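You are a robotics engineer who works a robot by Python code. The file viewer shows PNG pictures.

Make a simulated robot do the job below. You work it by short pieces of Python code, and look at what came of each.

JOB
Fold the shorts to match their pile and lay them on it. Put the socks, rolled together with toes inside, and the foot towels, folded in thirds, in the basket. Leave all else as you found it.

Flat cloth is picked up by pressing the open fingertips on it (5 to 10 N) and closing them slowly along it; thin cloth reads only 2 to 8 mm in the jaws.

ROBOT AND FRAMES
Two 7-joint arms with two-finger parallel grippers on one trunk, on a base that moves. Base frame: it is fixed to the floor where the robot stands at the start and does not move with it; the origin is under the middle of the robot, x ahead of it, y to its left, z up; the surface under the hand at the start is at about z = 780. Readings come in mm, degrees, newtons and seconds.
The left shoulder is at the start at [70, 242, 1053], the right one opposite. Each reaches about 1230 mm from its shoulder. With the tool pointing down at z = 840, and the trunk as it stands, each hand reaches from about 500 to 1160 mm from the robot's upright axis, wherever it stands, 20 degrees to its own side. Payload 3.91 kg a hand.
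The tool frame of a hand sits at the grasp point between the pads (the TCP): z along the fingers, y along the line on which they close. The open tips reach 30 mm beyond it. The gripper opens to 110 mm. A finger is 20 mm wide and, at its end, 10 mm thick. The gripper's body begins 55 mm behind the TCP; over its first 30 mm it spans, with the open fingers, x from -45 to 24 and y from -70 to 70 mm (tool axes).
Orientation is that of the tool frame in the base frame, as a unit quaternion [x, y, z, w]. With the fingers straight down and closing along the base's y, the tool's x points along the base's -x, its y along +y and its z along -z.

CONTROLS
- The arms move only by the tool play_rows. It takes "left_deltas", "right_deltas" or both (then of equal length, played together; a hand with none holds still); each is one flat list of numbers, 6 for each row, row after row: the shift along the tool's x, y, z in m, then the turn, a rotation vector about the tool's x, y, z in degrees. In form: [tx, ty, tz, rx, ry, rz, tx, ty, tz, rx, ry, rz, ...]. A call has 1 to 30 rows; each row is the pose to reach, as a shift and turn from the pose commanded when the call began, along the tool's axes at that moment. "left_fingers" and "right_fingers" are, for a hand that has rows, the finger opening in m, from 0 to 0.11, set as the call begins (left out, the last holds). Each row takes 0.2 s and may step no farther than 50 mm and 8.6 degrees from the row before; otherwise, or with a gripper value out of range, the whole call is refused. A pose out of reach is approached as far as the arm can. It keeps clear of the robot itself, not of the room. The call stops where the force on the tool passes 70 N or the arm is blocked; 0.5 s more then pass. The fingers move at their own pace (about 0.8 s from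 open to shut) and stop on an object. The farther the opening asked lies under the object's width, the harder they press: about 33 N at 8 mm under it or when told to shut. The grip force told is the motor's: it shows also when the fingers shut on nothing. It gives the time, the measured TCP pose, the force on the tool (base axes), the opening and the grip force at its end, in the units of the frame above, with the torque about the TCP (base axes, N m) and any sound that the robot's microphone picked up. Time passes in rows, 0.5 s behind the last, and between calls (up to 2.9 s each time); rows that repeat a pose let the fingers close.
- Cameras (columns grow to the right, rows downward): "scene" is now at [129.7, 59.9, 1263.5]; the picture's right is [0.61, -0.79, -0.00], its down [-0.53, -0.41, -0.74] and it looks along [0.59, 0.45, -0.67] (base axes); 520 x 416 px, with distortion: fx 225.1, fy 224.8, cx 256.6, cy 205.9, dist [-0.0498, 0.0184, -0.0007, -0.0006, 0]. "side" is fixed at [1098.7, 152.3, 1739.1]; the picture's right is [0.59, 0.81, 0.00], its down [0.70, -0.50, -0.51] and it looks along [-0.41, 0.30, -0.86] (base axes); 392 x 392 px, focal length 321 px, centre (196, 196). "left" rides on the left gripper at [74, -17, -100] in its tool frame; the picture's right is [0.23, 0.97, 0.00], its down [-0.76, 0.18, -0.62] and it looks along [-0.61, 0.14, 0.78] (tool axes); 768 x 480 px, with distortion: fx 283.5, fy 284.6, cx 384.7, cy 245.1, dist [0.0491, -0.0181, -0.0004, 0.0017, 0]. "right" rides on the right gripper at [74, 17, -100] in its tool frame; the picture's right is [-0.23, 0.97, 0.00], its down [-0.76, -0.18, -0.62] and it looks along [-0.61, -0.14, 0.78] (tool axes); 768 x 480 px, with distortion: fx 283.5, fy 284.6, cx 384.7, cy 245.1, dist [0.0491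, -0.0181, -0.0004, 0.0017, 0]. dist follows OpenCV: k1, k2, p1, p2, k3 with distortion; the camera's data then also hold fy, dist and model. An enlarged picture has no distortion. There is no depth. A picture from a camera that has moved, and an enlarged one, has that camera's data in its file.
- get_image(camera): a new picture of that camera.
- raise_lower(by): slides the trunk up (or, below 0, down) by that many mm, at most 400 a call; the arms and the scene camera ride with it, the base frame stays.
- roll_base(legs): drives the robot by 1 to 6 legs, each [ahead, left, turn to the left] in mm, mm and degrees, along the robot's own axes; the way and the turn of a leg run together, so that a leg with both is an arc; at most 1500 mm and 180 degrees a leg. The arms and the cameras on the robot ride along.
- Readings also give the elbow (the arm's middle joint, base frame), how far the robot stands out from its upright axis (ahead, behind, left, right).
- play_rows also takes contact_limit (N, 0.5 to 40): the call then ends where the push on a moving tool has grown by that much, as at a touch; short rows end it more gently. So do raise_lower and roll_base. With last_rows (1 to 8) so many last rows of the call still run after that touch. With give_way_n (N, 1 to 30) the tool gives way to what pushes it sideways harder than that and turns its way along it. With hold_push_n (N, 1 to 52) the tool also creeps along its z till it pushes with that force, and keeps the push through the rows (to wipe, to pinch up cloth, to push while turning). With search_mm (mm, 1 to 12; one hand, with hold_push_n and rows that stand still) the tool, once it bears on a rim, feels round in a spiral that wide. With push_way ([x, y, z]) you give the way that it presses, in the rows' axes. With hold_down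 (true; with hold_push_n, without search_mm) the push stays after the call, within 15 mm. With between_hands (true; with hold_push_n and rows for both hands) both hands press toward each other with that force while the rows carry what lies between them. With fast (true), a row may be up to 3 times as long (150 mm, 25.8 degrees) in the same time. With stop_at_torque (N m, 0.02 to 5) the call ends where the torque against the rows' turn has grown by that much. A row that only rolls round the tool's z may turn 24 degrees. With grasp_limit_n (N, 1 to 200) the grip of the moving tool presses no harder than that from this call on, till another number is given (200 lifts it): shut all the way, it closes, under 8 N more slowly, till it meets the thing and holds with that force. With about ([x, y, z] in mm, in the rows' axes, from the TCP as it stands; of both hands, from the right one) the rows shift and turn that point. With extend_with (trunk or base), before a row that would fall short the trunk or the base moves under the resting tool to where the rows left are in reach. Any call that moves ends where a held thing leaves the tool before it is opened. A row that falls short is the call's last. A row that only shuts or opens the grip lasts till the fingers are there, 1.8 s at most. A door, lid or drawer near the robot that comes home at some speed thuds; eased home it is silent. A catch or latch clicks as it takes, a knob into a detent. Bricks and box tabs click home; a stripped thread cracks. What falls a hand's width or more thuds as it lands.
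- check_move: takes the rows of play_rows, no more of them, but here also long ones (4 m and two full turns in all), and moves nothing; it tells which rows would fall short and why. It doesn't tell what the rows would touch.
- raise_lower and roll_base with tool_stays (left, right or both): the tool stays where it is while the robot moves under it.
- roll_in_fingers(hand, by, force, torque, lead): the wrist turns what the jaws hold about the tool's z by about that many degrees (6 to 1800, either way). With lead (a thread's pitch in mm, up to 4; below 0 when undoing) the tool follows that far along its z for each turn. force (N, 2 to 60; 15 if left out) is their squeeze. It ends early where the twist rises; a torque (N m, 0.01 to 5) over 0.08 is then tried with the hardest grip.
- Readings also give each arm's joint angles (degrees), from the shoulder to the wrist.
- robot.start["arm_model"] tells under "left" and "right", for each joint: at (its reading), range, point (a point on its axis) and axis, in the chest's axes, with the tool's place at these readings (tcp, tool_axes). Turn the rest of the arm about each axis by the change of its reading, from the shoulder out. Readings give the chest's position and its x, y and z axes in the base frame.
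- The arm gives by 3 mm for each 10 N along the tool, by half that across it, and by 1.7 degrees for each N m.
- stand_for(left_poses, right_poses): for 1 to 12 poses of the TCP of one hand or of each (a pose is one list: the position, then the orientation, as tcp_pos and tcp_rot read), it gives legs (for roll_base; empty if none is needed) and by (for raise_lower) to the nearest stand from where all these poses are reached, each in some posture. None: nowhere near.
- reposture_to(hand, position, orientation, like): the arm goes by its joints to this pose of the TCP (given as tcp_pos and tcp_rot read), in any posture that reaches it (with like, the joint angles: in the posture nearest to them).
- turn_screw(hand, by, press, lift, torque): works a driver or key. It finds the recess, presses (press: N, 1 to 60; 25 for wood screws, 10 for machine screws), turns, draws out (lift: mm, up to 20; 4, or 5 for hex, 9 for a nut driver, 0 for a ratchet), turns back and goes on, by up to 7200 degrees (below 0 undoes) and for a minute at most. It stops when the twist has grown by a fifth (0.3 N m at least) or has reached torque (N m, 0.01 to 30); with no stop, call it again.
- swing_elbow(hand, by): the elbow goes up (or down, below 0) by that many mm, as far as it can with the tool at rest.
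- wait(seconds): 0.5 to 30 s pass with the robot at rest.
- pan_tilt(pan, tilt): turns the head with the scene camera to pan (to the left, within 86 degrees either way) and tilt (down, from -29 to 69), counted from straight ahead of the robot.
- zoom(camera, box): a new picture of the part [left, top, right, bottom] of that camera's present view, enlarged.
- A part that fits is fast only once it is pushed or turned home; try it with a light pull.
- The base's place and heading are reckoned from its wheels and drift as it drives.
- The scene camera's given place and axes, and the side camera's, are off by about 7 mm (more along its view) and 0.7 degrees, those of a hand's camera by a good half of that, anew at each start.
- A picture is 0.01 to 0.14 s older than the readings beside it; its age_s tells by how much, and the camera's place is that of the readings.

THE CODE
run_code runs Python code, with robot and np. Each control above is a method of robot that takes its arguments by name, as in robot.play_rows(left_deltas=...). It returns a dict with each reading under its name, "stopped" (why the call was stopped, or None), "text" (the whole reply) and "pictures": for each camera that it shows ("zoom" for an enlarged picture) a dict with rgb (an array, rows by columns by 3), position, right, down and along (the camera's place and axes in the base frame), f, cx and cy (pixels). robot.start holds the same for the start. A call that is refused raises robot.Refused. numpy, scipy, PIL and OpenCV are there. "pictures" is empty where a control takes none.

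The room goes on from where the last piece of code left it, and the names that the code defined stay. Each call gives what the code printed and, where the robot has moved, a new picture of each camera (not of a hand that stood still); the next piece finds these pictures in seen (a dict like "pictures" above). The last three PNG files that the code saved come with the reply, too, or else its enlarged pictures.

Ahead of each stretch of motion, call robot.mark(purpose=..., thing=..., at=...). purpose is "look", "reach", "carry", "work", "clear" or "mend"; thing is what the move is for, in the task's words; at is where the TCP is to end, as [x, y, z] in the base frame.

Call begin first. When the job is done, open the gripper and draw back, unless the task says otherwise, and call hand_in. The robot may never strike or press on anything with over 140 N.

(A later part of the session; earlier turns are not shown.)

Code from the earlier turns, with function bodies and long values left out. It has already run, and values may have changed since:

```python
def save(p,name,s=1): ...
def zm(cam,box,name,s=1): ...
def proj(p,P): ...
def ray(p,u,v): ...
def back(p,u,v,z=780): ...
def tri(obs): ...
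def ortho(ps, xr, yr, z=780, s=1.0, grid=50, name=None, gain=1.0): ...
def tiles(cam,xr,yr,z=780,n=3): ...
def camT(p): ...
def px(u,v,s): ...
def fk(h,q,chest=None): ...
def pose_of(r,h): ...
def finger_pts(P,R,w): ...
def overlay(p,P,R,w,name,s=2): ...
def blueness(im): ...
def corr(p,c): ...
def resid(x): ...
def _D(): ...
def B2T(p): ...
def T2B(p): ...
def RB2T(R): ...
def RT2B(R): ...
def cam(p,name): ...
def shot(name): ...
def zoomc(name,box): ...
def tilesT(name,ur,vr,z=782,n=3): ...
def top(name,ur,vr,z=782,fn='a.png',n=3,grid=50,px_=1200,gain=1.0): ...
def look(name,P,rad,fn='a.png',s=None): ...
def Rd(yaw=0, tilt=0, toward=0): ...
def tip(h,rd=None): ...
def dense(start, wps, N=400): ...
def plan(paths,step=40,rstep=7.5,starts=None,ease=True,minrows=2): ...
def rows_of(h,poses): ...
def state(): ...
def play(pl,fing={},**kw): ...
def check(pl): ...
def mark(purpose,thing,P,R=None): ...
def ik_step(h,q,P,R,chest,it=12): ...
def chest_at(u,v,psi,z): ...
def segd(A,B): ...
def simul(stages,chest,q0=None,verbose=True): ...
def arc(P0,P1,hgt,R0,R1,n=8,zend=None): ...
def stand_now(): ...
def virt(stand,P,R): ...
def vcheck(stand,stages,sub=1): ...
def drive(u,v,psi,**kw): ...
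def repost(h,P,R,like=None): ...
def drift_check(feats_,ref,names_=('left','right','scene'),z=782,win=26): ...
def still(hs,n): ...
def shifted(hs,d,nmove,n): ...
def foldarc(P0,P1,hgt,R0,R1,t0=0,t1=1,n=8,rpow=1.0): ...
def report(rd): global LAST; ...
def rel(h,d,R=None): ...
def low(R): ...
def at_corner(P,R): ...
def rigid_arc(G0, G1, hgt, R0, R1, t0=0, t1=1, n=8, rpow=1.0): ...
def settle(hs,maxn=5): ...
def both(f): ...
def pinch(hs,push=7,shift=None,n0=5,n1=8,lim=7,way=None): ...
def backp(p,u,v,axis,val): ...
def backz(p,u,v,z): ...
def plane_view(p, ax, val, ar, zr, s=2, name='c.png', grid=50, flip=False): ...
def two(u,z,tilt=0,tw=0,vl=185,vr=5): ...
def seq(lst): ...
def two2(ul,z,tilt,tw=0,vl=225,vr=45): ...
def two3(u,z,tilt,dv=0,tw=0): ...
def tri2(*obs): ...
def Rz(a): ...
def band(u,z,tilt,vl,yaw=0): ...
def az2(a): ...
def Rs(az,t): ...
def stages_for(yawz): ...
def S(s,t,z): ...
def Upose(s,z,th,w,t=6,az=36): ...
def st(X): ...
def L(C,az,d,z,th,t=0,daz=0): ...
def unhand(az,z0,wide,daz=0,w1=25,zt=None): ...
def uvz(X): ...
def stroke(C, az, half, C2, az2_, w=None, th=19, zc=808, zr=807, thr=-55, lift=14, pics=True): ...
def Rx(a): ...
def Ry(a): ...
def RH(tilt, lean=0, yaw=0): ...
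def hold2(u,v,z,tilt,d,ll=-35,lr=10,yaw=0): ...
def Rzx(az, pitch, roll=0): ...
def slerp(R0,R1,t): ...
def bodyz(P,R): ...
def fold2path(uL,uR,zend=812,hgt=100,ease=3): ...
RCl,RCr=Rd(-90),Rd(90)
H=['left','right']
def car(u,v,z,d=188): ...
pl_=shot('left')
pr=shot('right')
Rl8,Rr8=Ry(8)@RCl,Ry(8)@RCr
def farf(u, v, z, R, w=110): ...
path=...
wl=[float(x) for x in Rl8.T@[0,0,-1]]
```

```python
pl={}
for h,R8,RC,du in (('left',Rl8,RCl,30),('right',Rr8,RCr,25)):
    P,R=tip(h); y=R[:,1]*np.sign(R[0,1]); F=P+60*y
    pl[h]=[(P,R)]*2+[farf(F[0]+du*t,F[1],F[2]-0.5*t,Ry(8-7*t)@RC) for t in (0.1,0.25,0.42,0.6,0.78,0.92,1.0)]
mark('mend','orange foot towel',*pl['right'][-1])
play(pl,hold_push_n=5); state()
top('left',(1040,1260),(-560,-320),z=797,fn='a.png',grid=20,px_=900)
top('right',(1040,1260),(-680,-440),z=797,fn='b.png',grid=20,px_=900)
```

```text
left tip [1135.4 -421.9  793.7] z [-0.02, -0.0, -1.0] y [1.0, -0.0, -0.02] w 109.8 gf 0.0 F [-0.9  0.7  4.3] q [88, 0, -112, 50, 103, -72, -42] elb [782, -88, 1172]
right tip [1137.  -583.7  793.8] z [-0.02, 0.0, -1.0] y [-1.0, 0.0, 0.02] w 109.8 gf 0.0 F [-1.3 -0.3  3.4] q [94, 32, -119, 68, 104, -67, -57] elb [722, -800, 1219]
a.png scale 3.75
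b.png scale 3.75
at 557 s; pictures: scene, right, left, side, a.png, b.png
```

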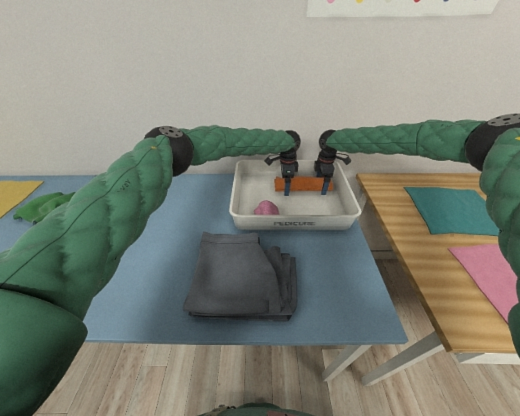

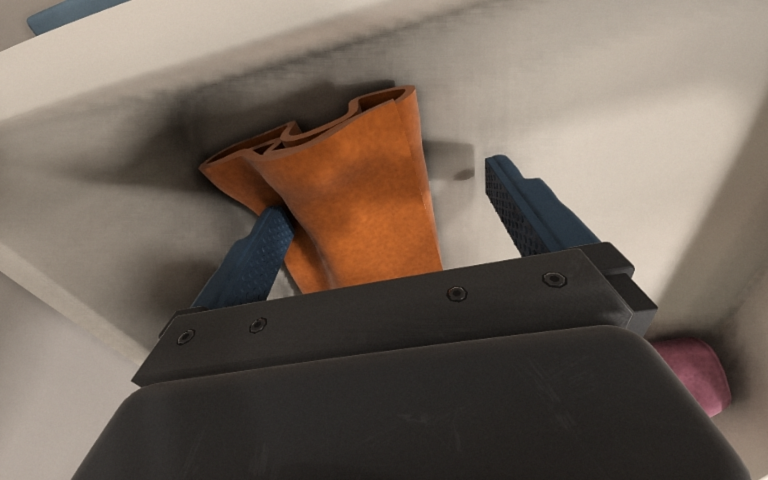

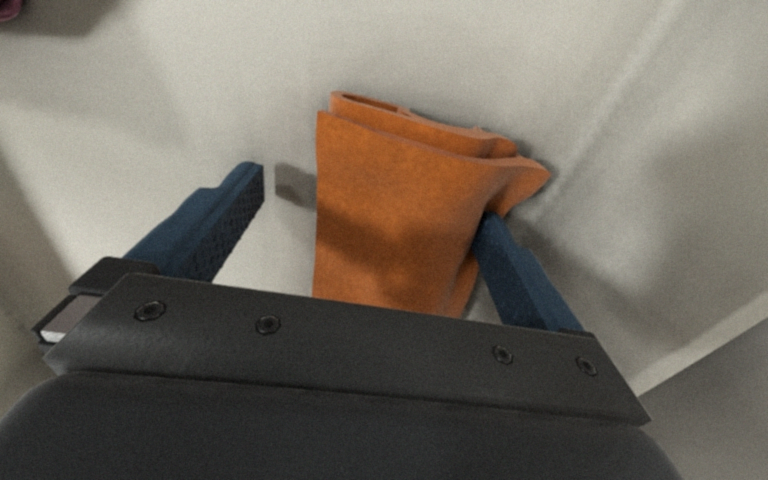

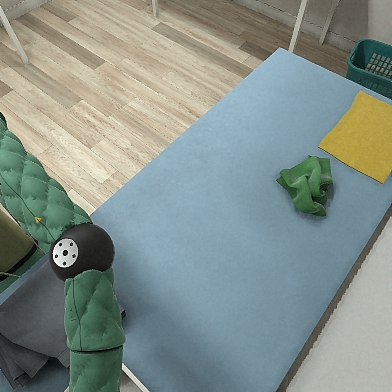

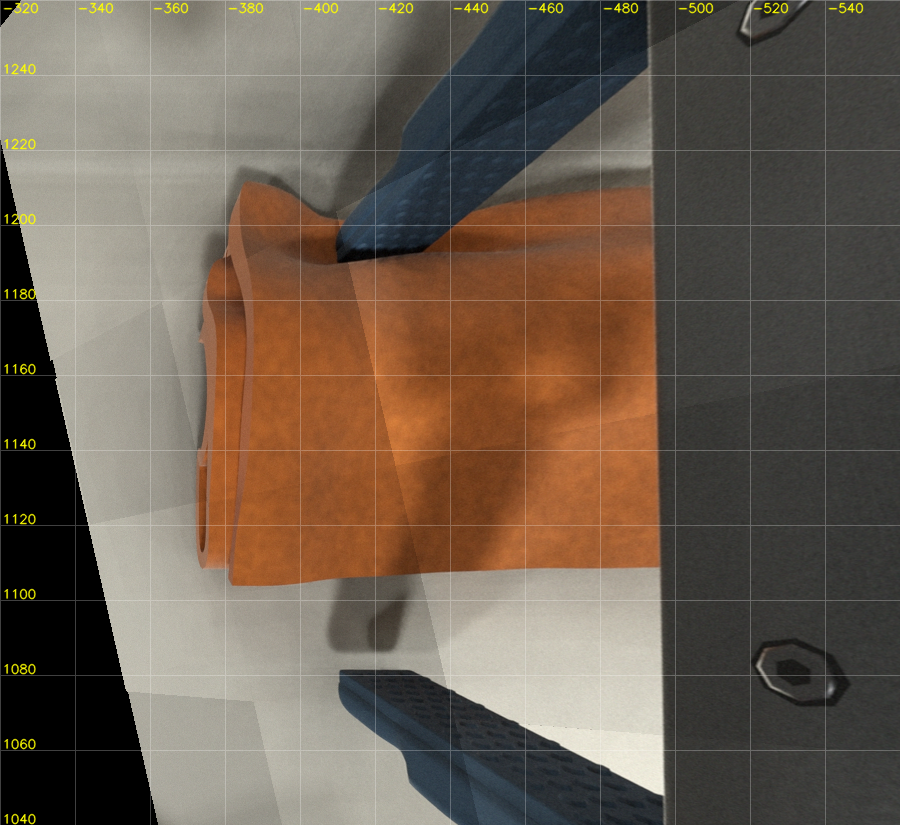

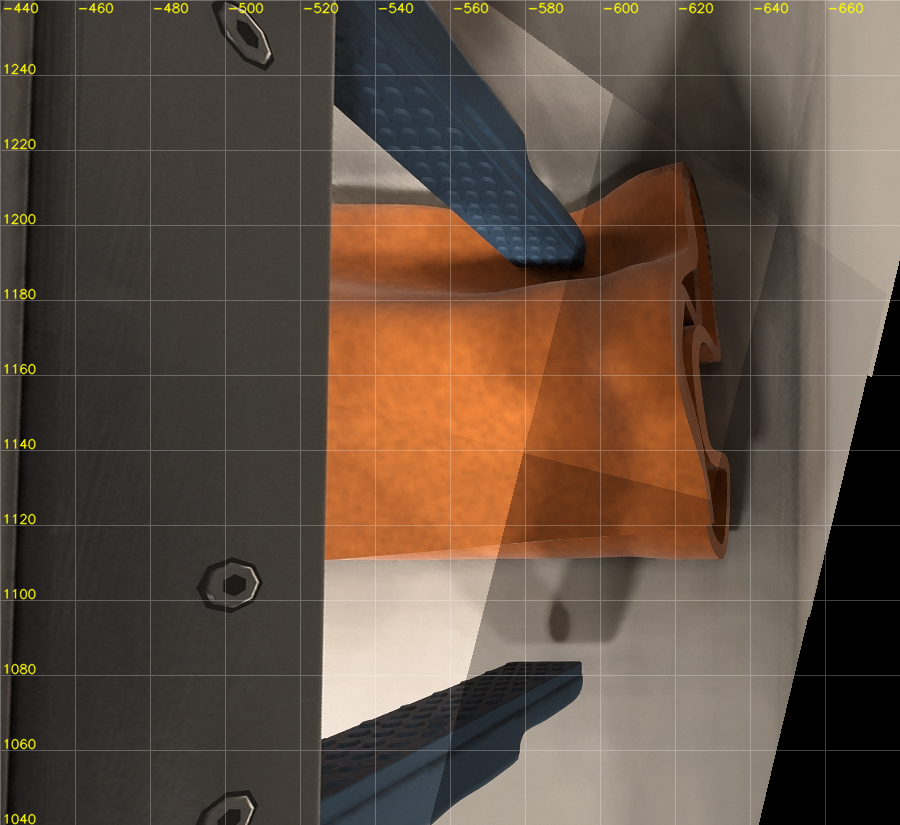

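```python
mark('mend','orange foot towel',np.array([1156,-584,795.]),RCr)
path={'left':[(np.array([1138,-422,816.]),RCl)],'right':[(np.array([1139,-584,816.]),RCr)]}
play(plan(path,step=20))
path={'left':[(np.array([1157,-422,816.]),RCl),(np.array([1158,-422,799.]),RCl)],'right':[(np.array([1158,-584,816.]),RCr),(np.array([1159,-584,799.]),RCr)]}
play(plan(path,step=12),{'left':68,'right':68})
play(shifted(H,[0,0,0],1,6),hold_push_n=8); state()
top('left',(1040,1260),(-560,-320),z=797,fn='a.png',grid=20,px_=900)
top('right',(1040,1260),(-680,-440),z=797,fn='b.png',grid=20,px_=900)
```

```text
left tip [1158.4 -421.6  795.9] z [0.0, 0.0, -1.0] y [1.0, 0.0, 0.0] w 67.3 gf 0.0 F [-0.5  0.6  6.5] q [87, -2, -111, 45, 102, -73, -45] elb [780, -106, 1162]
right tip [1159.4 -584.   794.4] z [-0.0, 0.0, -1.0] y [-1.0, 0.0, 0.0] w 67.8 gf 0.1 F [ 0.2 -1.2  7.2] q [93, 31, -118, 64, 104, -67, -59] elb [730, -786, 1211]
a.png scale 3.75
b.png scale 3.75
at 561 s; pictures: scene, right, left, side, a.png, b.png
```

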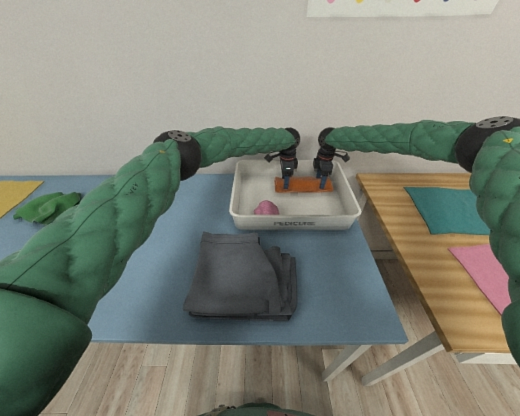

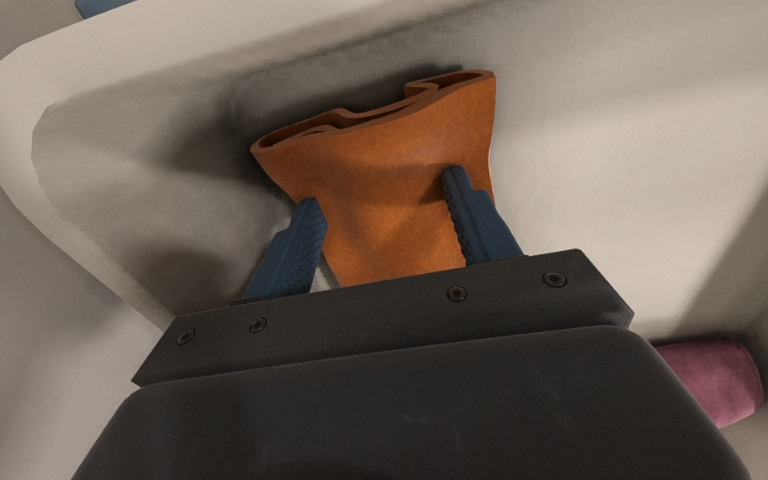

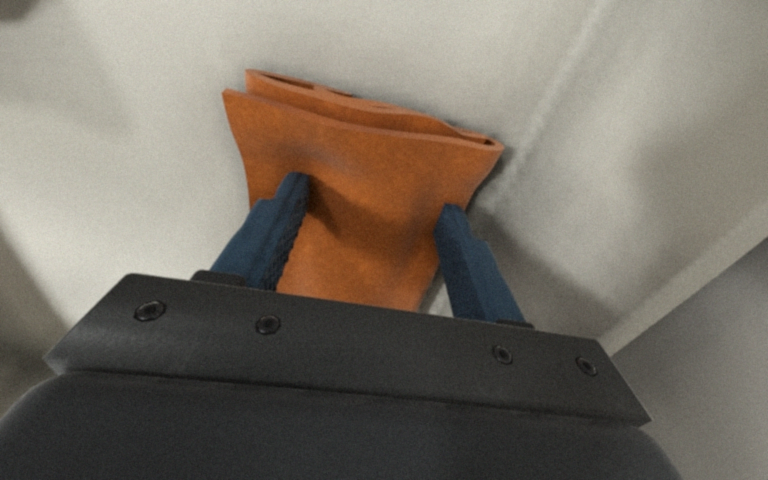

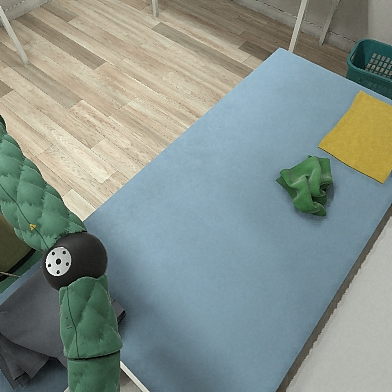

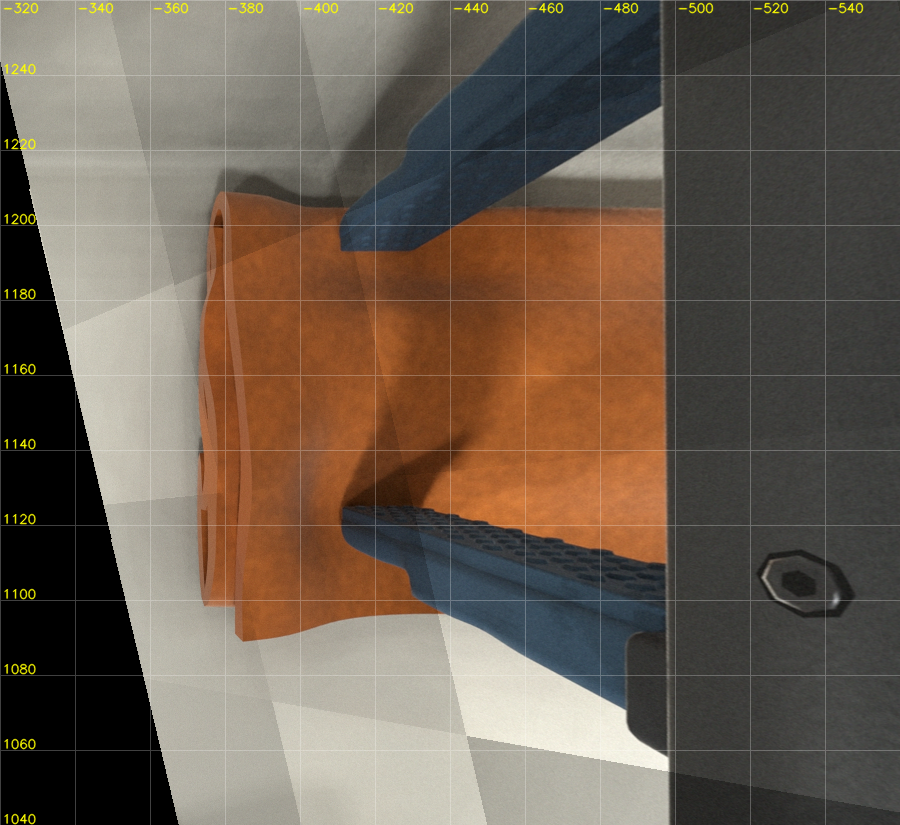

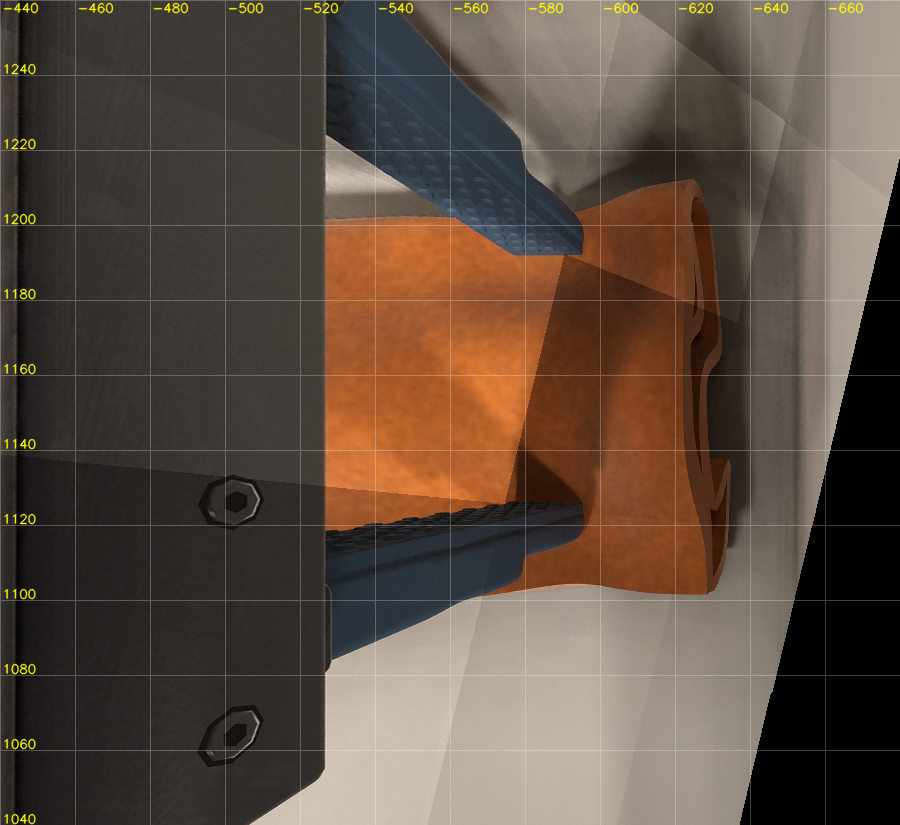

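```python
mark('mend','orange foot towel',np.array([1143,-584,795.]),RCr)
play(shifted(H,[-15,0,0],3,3),hold_push_n=8)
play(still(H,4),{'left':88,'right':88},hold_push_n=8); state()
top('left',(1040,1260),(-560,-320),z=797,fn='a.png',grid=20,px_=900)
top('right',(1040,1260),(-680,-440),z=797,fn='b.png',grid=20,px_=900)
```

```text
left tip [1143.5 -421.9  794.5] z [-0.0, 0.01, -1.0] y [1.0, 0.0, -0.0] w 88.3 gf 0.2 F [0.1 0.8 7.5] q [87, 0, -110, 49, 101, -73, -42] elb [782, -92, 1166]
right tip [1144.4 -584.   793.2] z [-0.01, 0.01, -1.0] y [-1.0, 0.0, 0.01] w 87.1 gf 0.1 F [2.3 0.6 7.7] q [93, 32, -118, 67, 103, -67, -58] elb [723, -798, 1213]
a.png scale 3.75
b.png scale 3.75
at 563 s; pictures: scene, right, left, side, a.png, b.png
```

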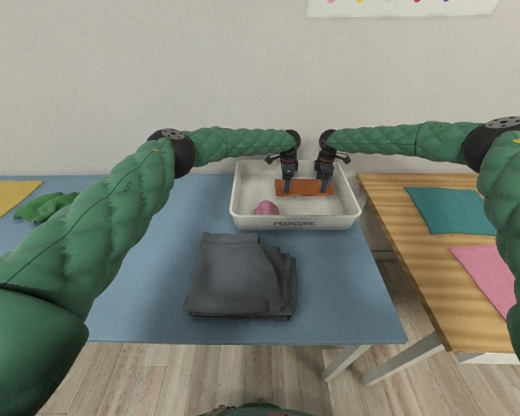

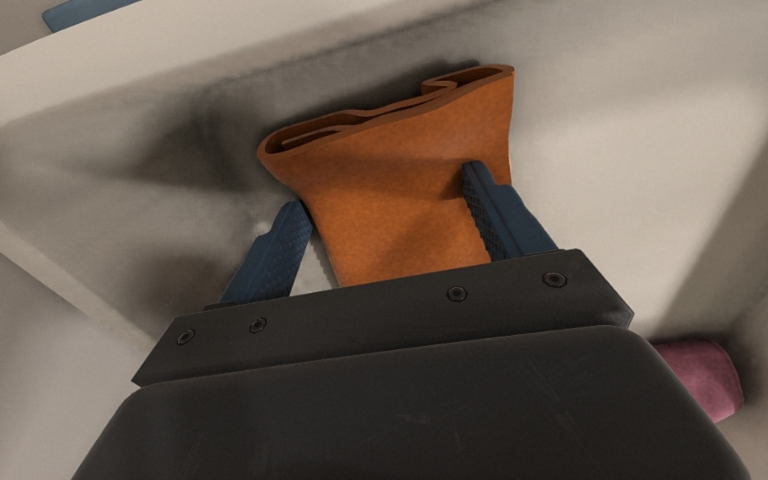

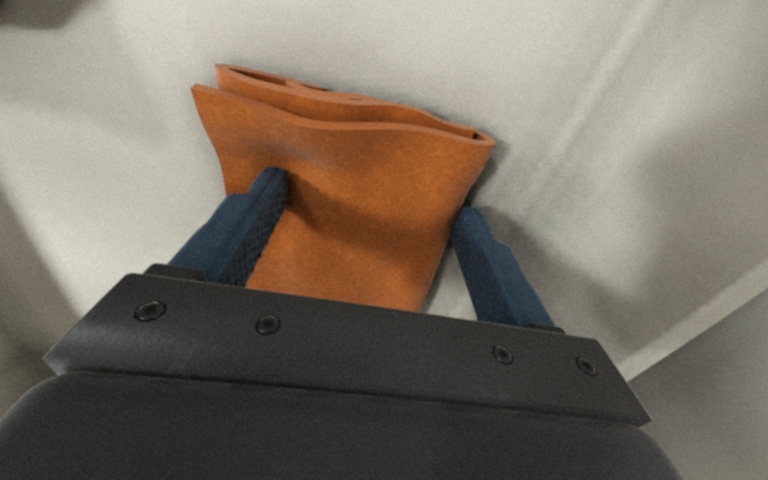

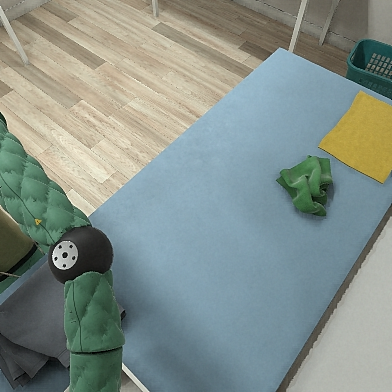

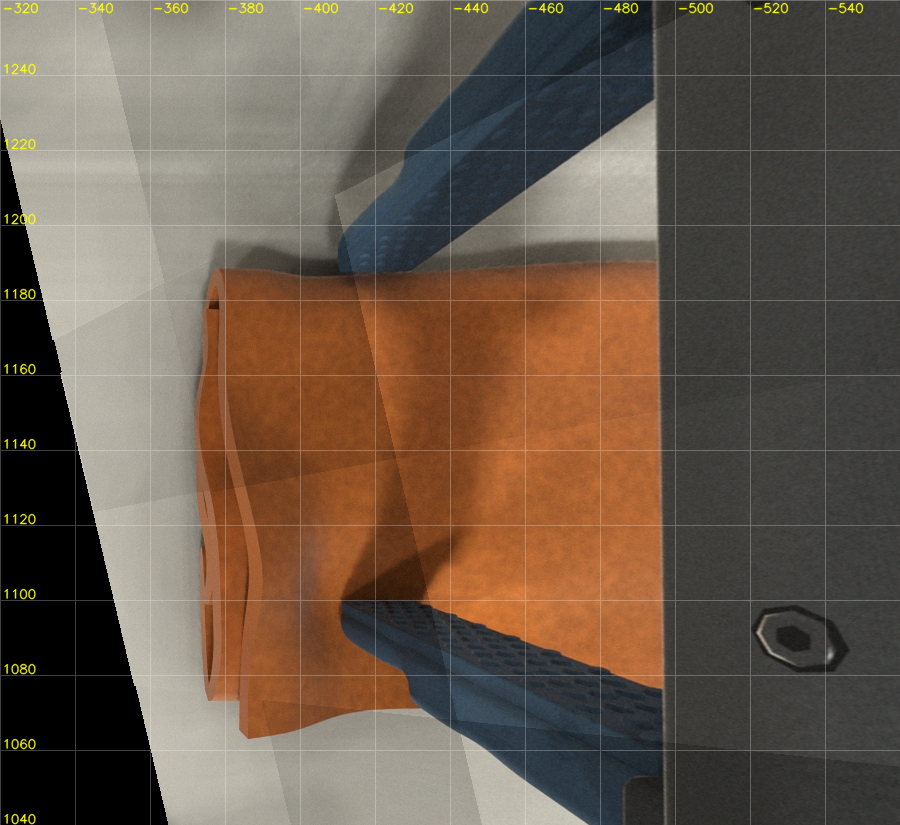

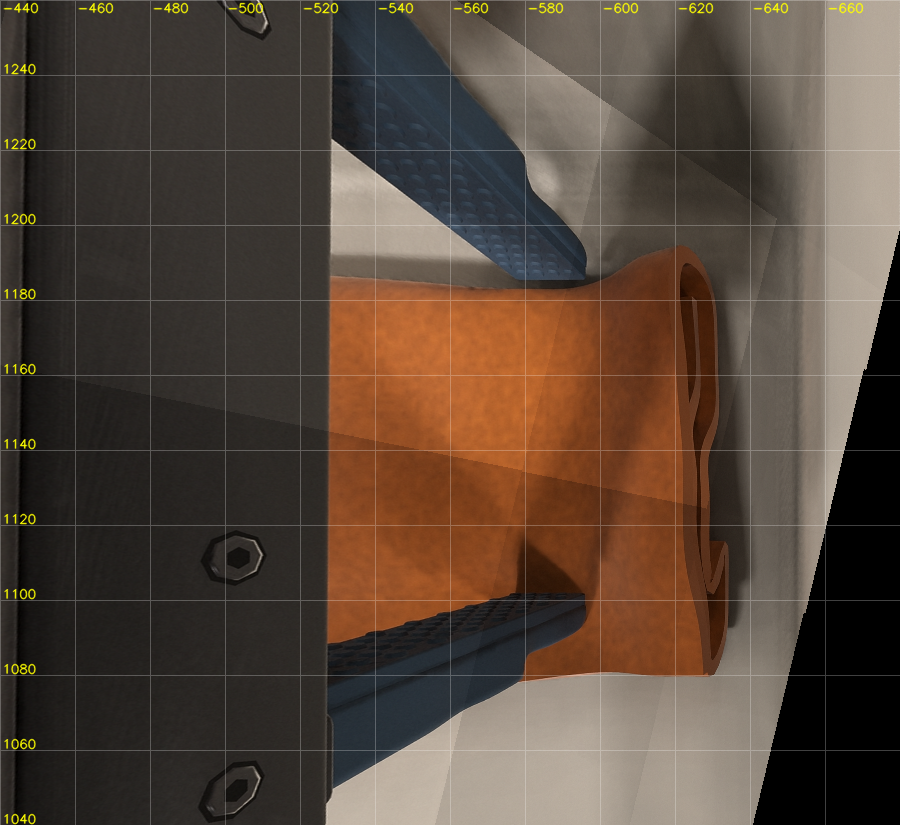

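```python
mark('mend','orange foot towel',np.array([1160,-590,795.]),RCr)
path={'left':[(np.array([1146,-421,816.]),RCl)],'right':[(np.array([1146,-585,816.]),RCr)]}
play(plan(path,step=20))
path={'left':[(np.array([1162,-416,816.]),RCl),(np.array([1163,-415,798.]),RCl)],'right':[(np.array([1161,-588,816.]),RCr),(np.array([1162,-589,798.]),RCr)]}
play(plan(path,step=12),{'left':52,'right':52})
play(still(H,5),hold_push_n=7)
play(still(H,11),{'left':0,'right':0},hold_push_n=7,grasp_limit_n=7); state()
```

```text
left tip [1162.6 -415.6  792.6] z [-0.0, -0.0, -1.0] y [1.0, 0.0, -0.0] w 16.6 gf 4.6 F [ 0.6 -0.7  6.6] q [86, -2, -108, 44, 100, -74, -46] elb [780, -103, 1152]
right tip [1162.4 -588.6  792.5] z [0.0, 0.0, -1.0] y [-1.0, -0.0, -0.0] w 17.2 gf 8.0 F [-0.8  0.2  6.9] q [92, 31, -117, 64, 104, -67, -60] elb [729, -788, 1205]
at 572 s; pictures: scene, right, left, side
```

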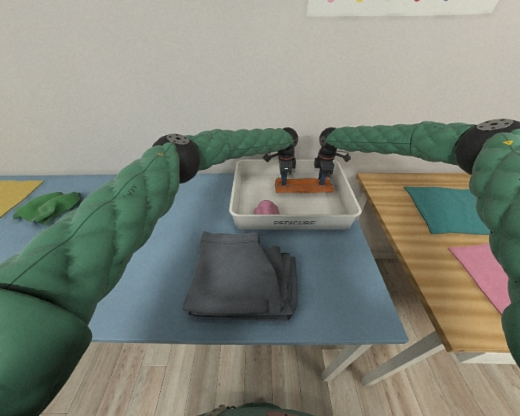

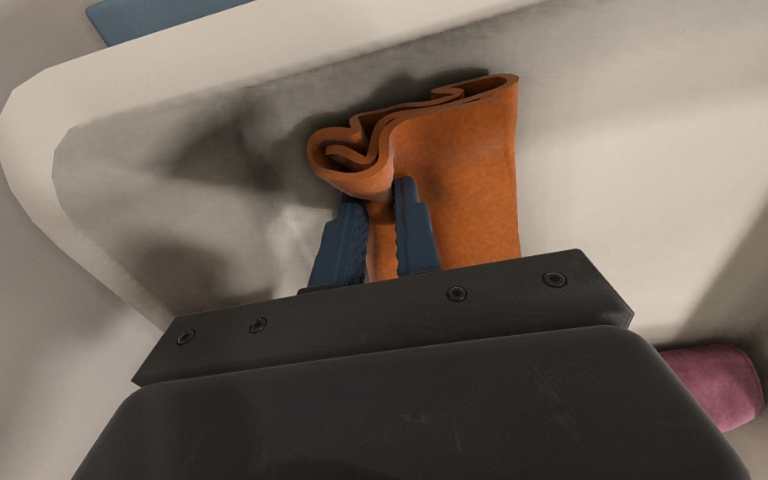

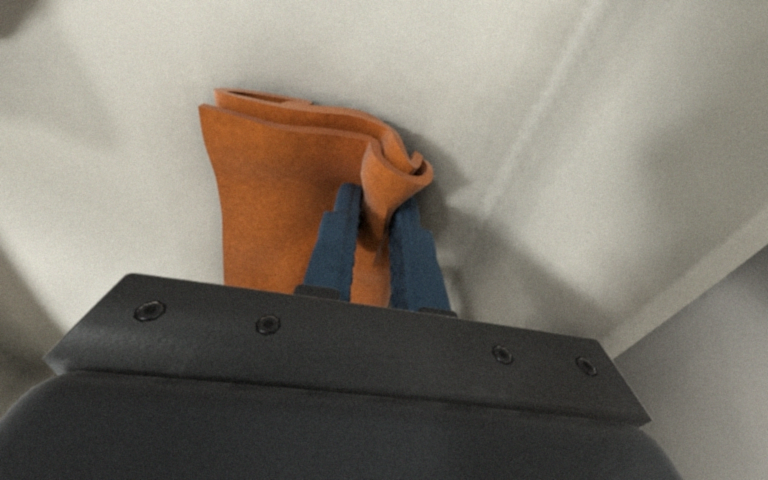

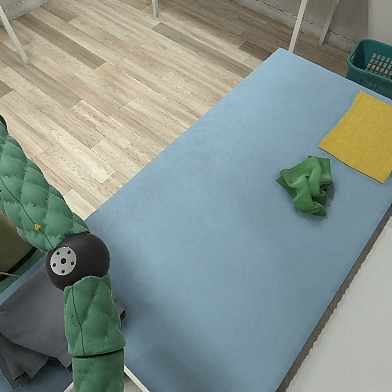

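```python
play(still(H,2),{'left':0,'right':0},hold_push_n=5,grasp_limit_n=15)
def car2(u,z,ln=0,vl=-414,vr=-587): return {'left':(np.array([u,vl,z],float),Ry(-ln)@RCl),'right':(np.array([u,vr,z],float),Ry(-ln)@RCr)}
path=seq([car2(1150,830),car2(1115,870),car2(1085,892)])
mark('mend','orange foot towel',*path['right'][-1])
play(plan(path,step=22)); state()
a=look('left',tip('left')[0]-[0,0,35],90,'a.png',1.2); b=look('right',tip('right')[0]-[0,0,35],90,'b.png',1.2); c=look('scene',[1085,-501,850],170,'c.png',2)
```

```text
left tip [1084.9 -414.   888.8] z [0.0, 0.0, -1.0] y [1.0, -0.0, 0.0] w 12.8 gf 14.8 F [ 0.1 -0.1 -0.7] q [94, 7, -108, 68, 100, -76, -32] elb [782, -19, 1234]
right tip [1083.4 -587.4  888.5] z [0.0, -0.0, -1.0] y [-1.0, -0.0, -0.0] w 13.2 gf 13.0 F [-0.   0.4 -0.1] q [102, 40, -118, 83, 101, -70, -50] elb [681, -858, 1277]
at 575 s; pictures: scene, right, left, side, a.png, b.png, c.png
```

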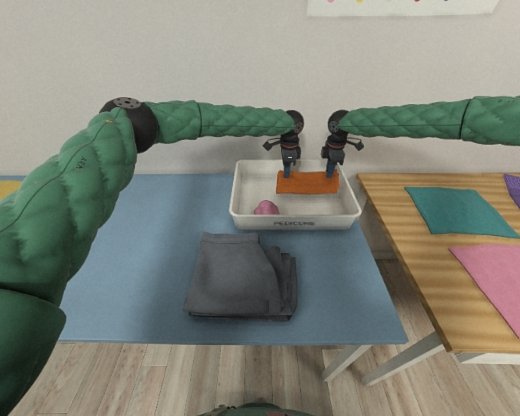

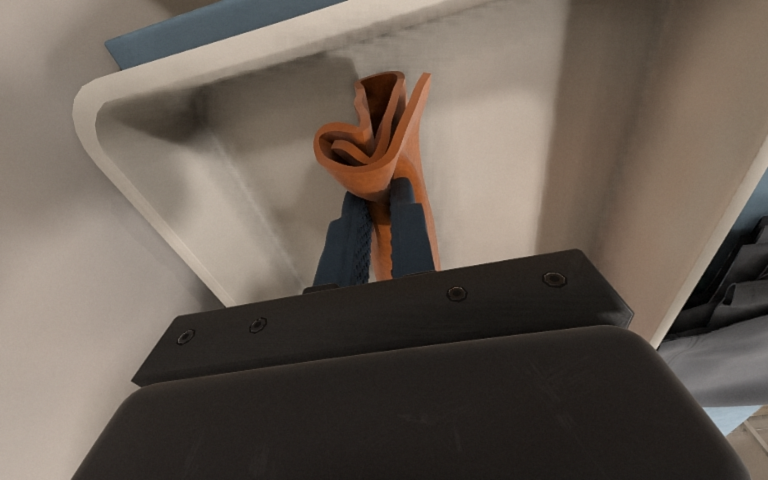

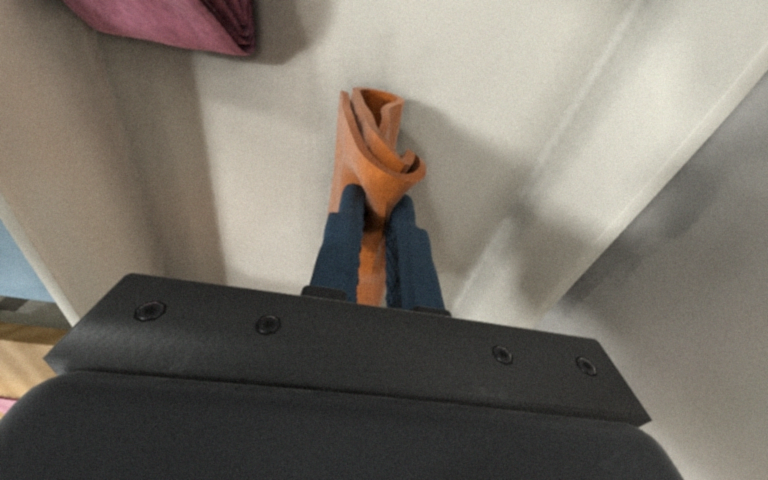

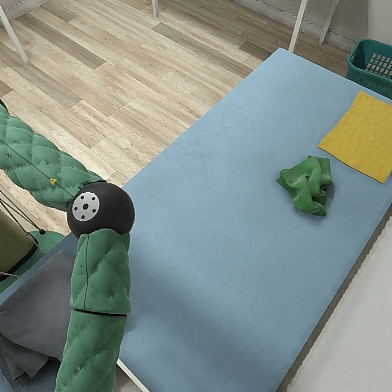

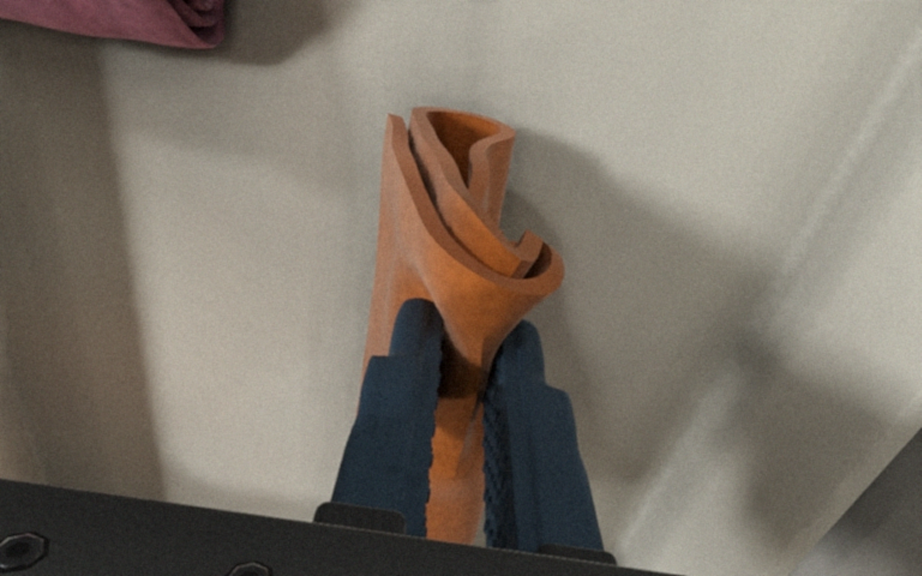

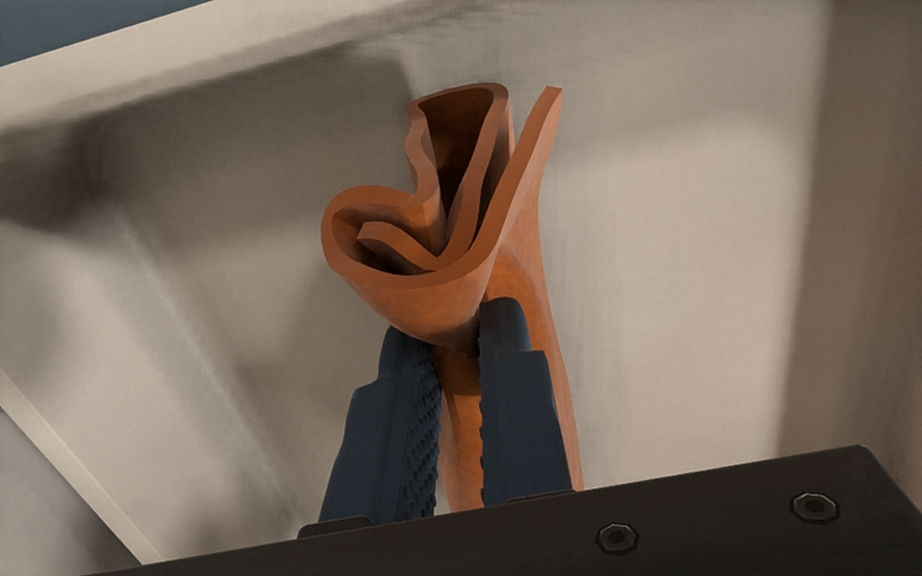

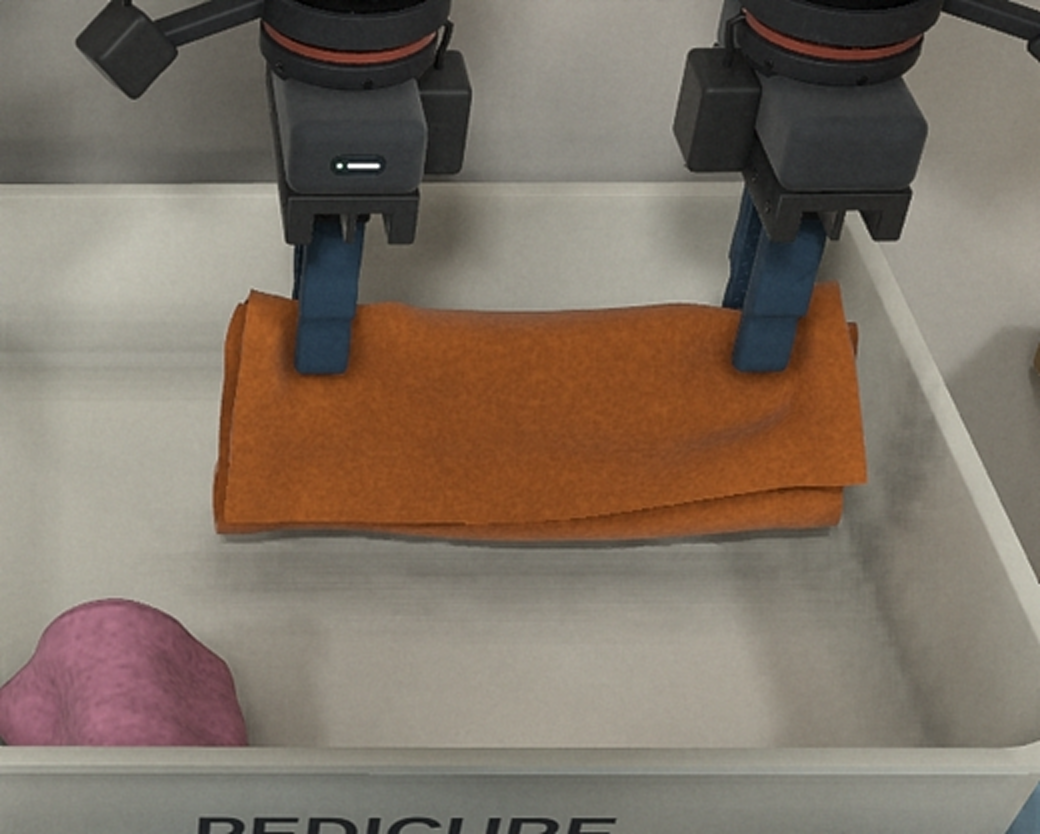

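```python
path=seq([car2(1058,884),car2(1066,868),car2(1095,852,2),car2(1128,833,5),car2(1152,818,8),car2(1162,810,10)])
mark('mend','orange foot towel',*path['right'][-1])
play(plan(path,step=13)); state()
top('left',(1040,1260),(-560,-320),z=797,fn='a.png',grid=20,px_=900)
top('right',(1040,1260),(-680,-440),z=797,fn='b.png',grid=20,px_=900)
```

```text
left tip [1162.3 -413.7  810.5] z [0.17, 0.0, -0.99] y [0.99, 0.0, 0.17] w 12.4 gf 13.9 F [ 0.5 -0.5 -0.6] q [89, 3, -111, 56, 93, -66, -36] elb [784, -62, 1185]
right tip [1162.5 -586.7  810.2] z [0.17, 0.01, -0.99] y [-0.99, 0.0, -0.17] w 12.6 gf 14.8 F [-0.3 -0.  -0.2] q [95, 35, -118, 73, 95, -59, -52] elb [710, -820, 1227]
a.png scale 3.75
b.png scale 3.75
at 579 s; pictures: scene, right, left, side, a.png, b.png
```

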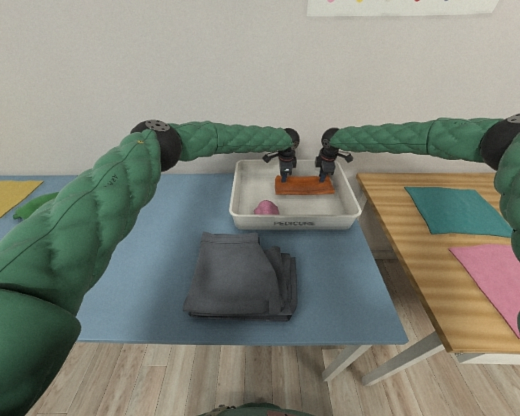

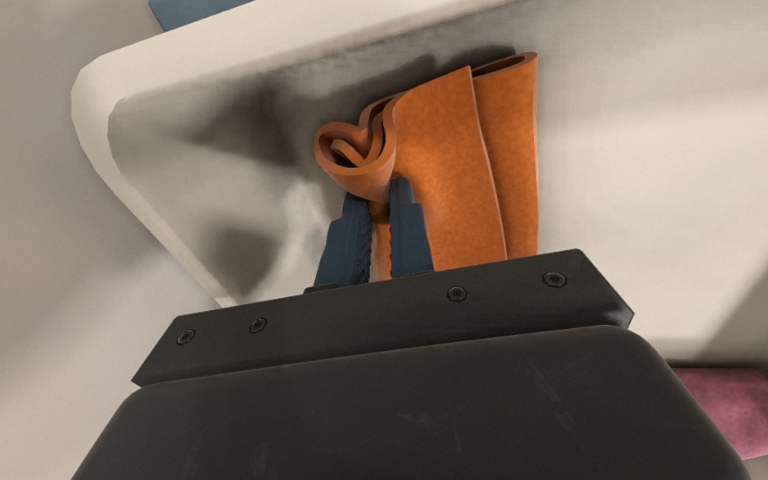

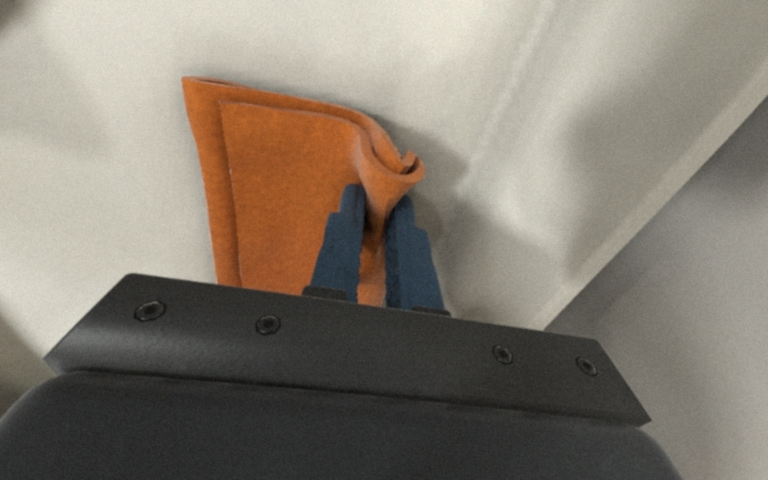

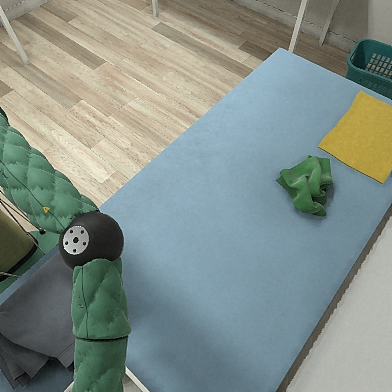

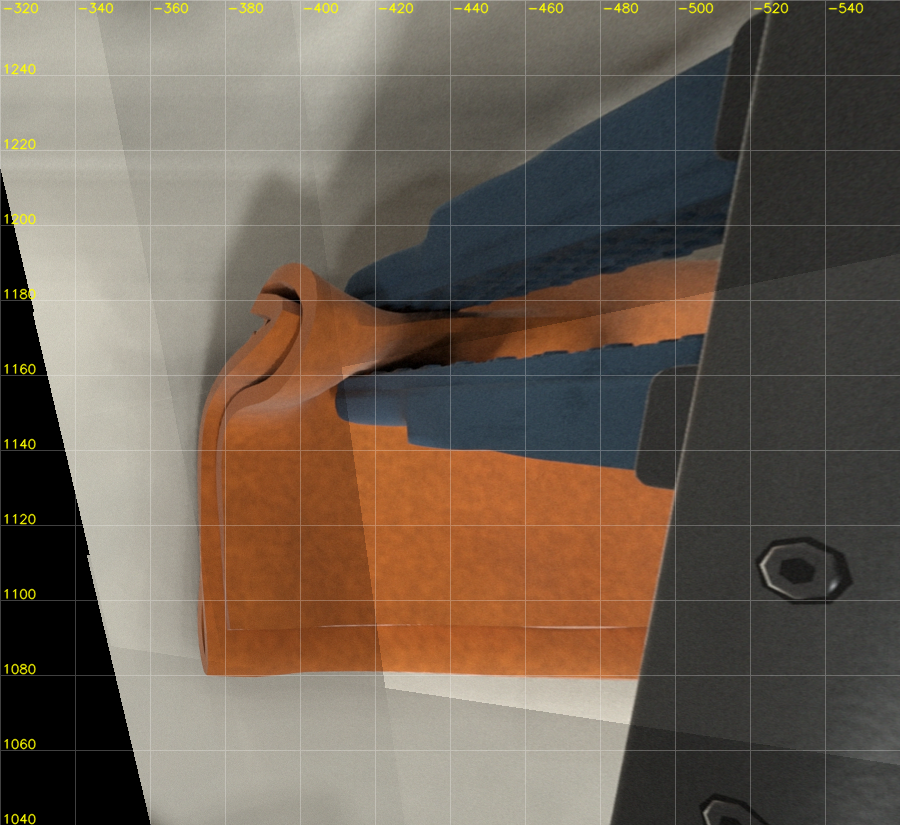

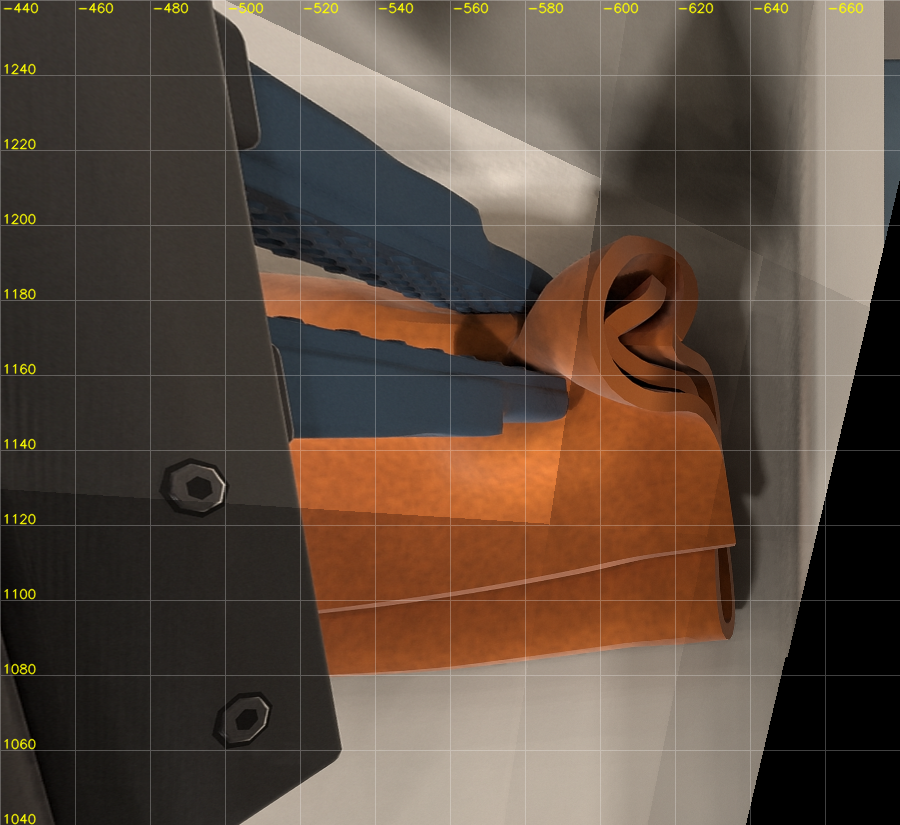

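```python
path=seq([car2(1166,822,9),car2(1160,850,5),car2(1140,885,0)])
mark('clear','orange foot towel',*path['right'][-1])
play(plan(path,step=20,ease=False),{'left':44,'right':44},grasp_limit_n=200); state()
top('left',(1040,1260),(-560,-320),z=797,fn='a.png',grid=20,px_=900)
top('right',(1040,1260),(-680,-440),z=797,fn='b.png',grid=20,px_=900)
c=look('scene',[1138,-501,795],170,'c.png',2)
```

```text
left tip [1139.3 -414.   884.8] z [0.0, -0.0, -1.0] y [1.0, 0.0, 0.0] w 44.4 gf 0.0 F [ 0.1  0.1 -0.2] q [92, 3, -106, 56, 101, -77, -40] elb [784, -56, 1215]
right tip [1139.8 -586.9  885.8] z [0.0, -0.01, -1.0] y [-1.0, -0.0, -0.0] w 43.6 gf 0.0 F [ 0.2 -0.3 -0.4] q [99, 35, -116, 72, 103, -72, -56] elb [708, -819, 1261]
a.png scale 3.75
b.png scale 3.75
at 581 s; pictures: scene, right, left, side, a.png, b.png, c.png
```

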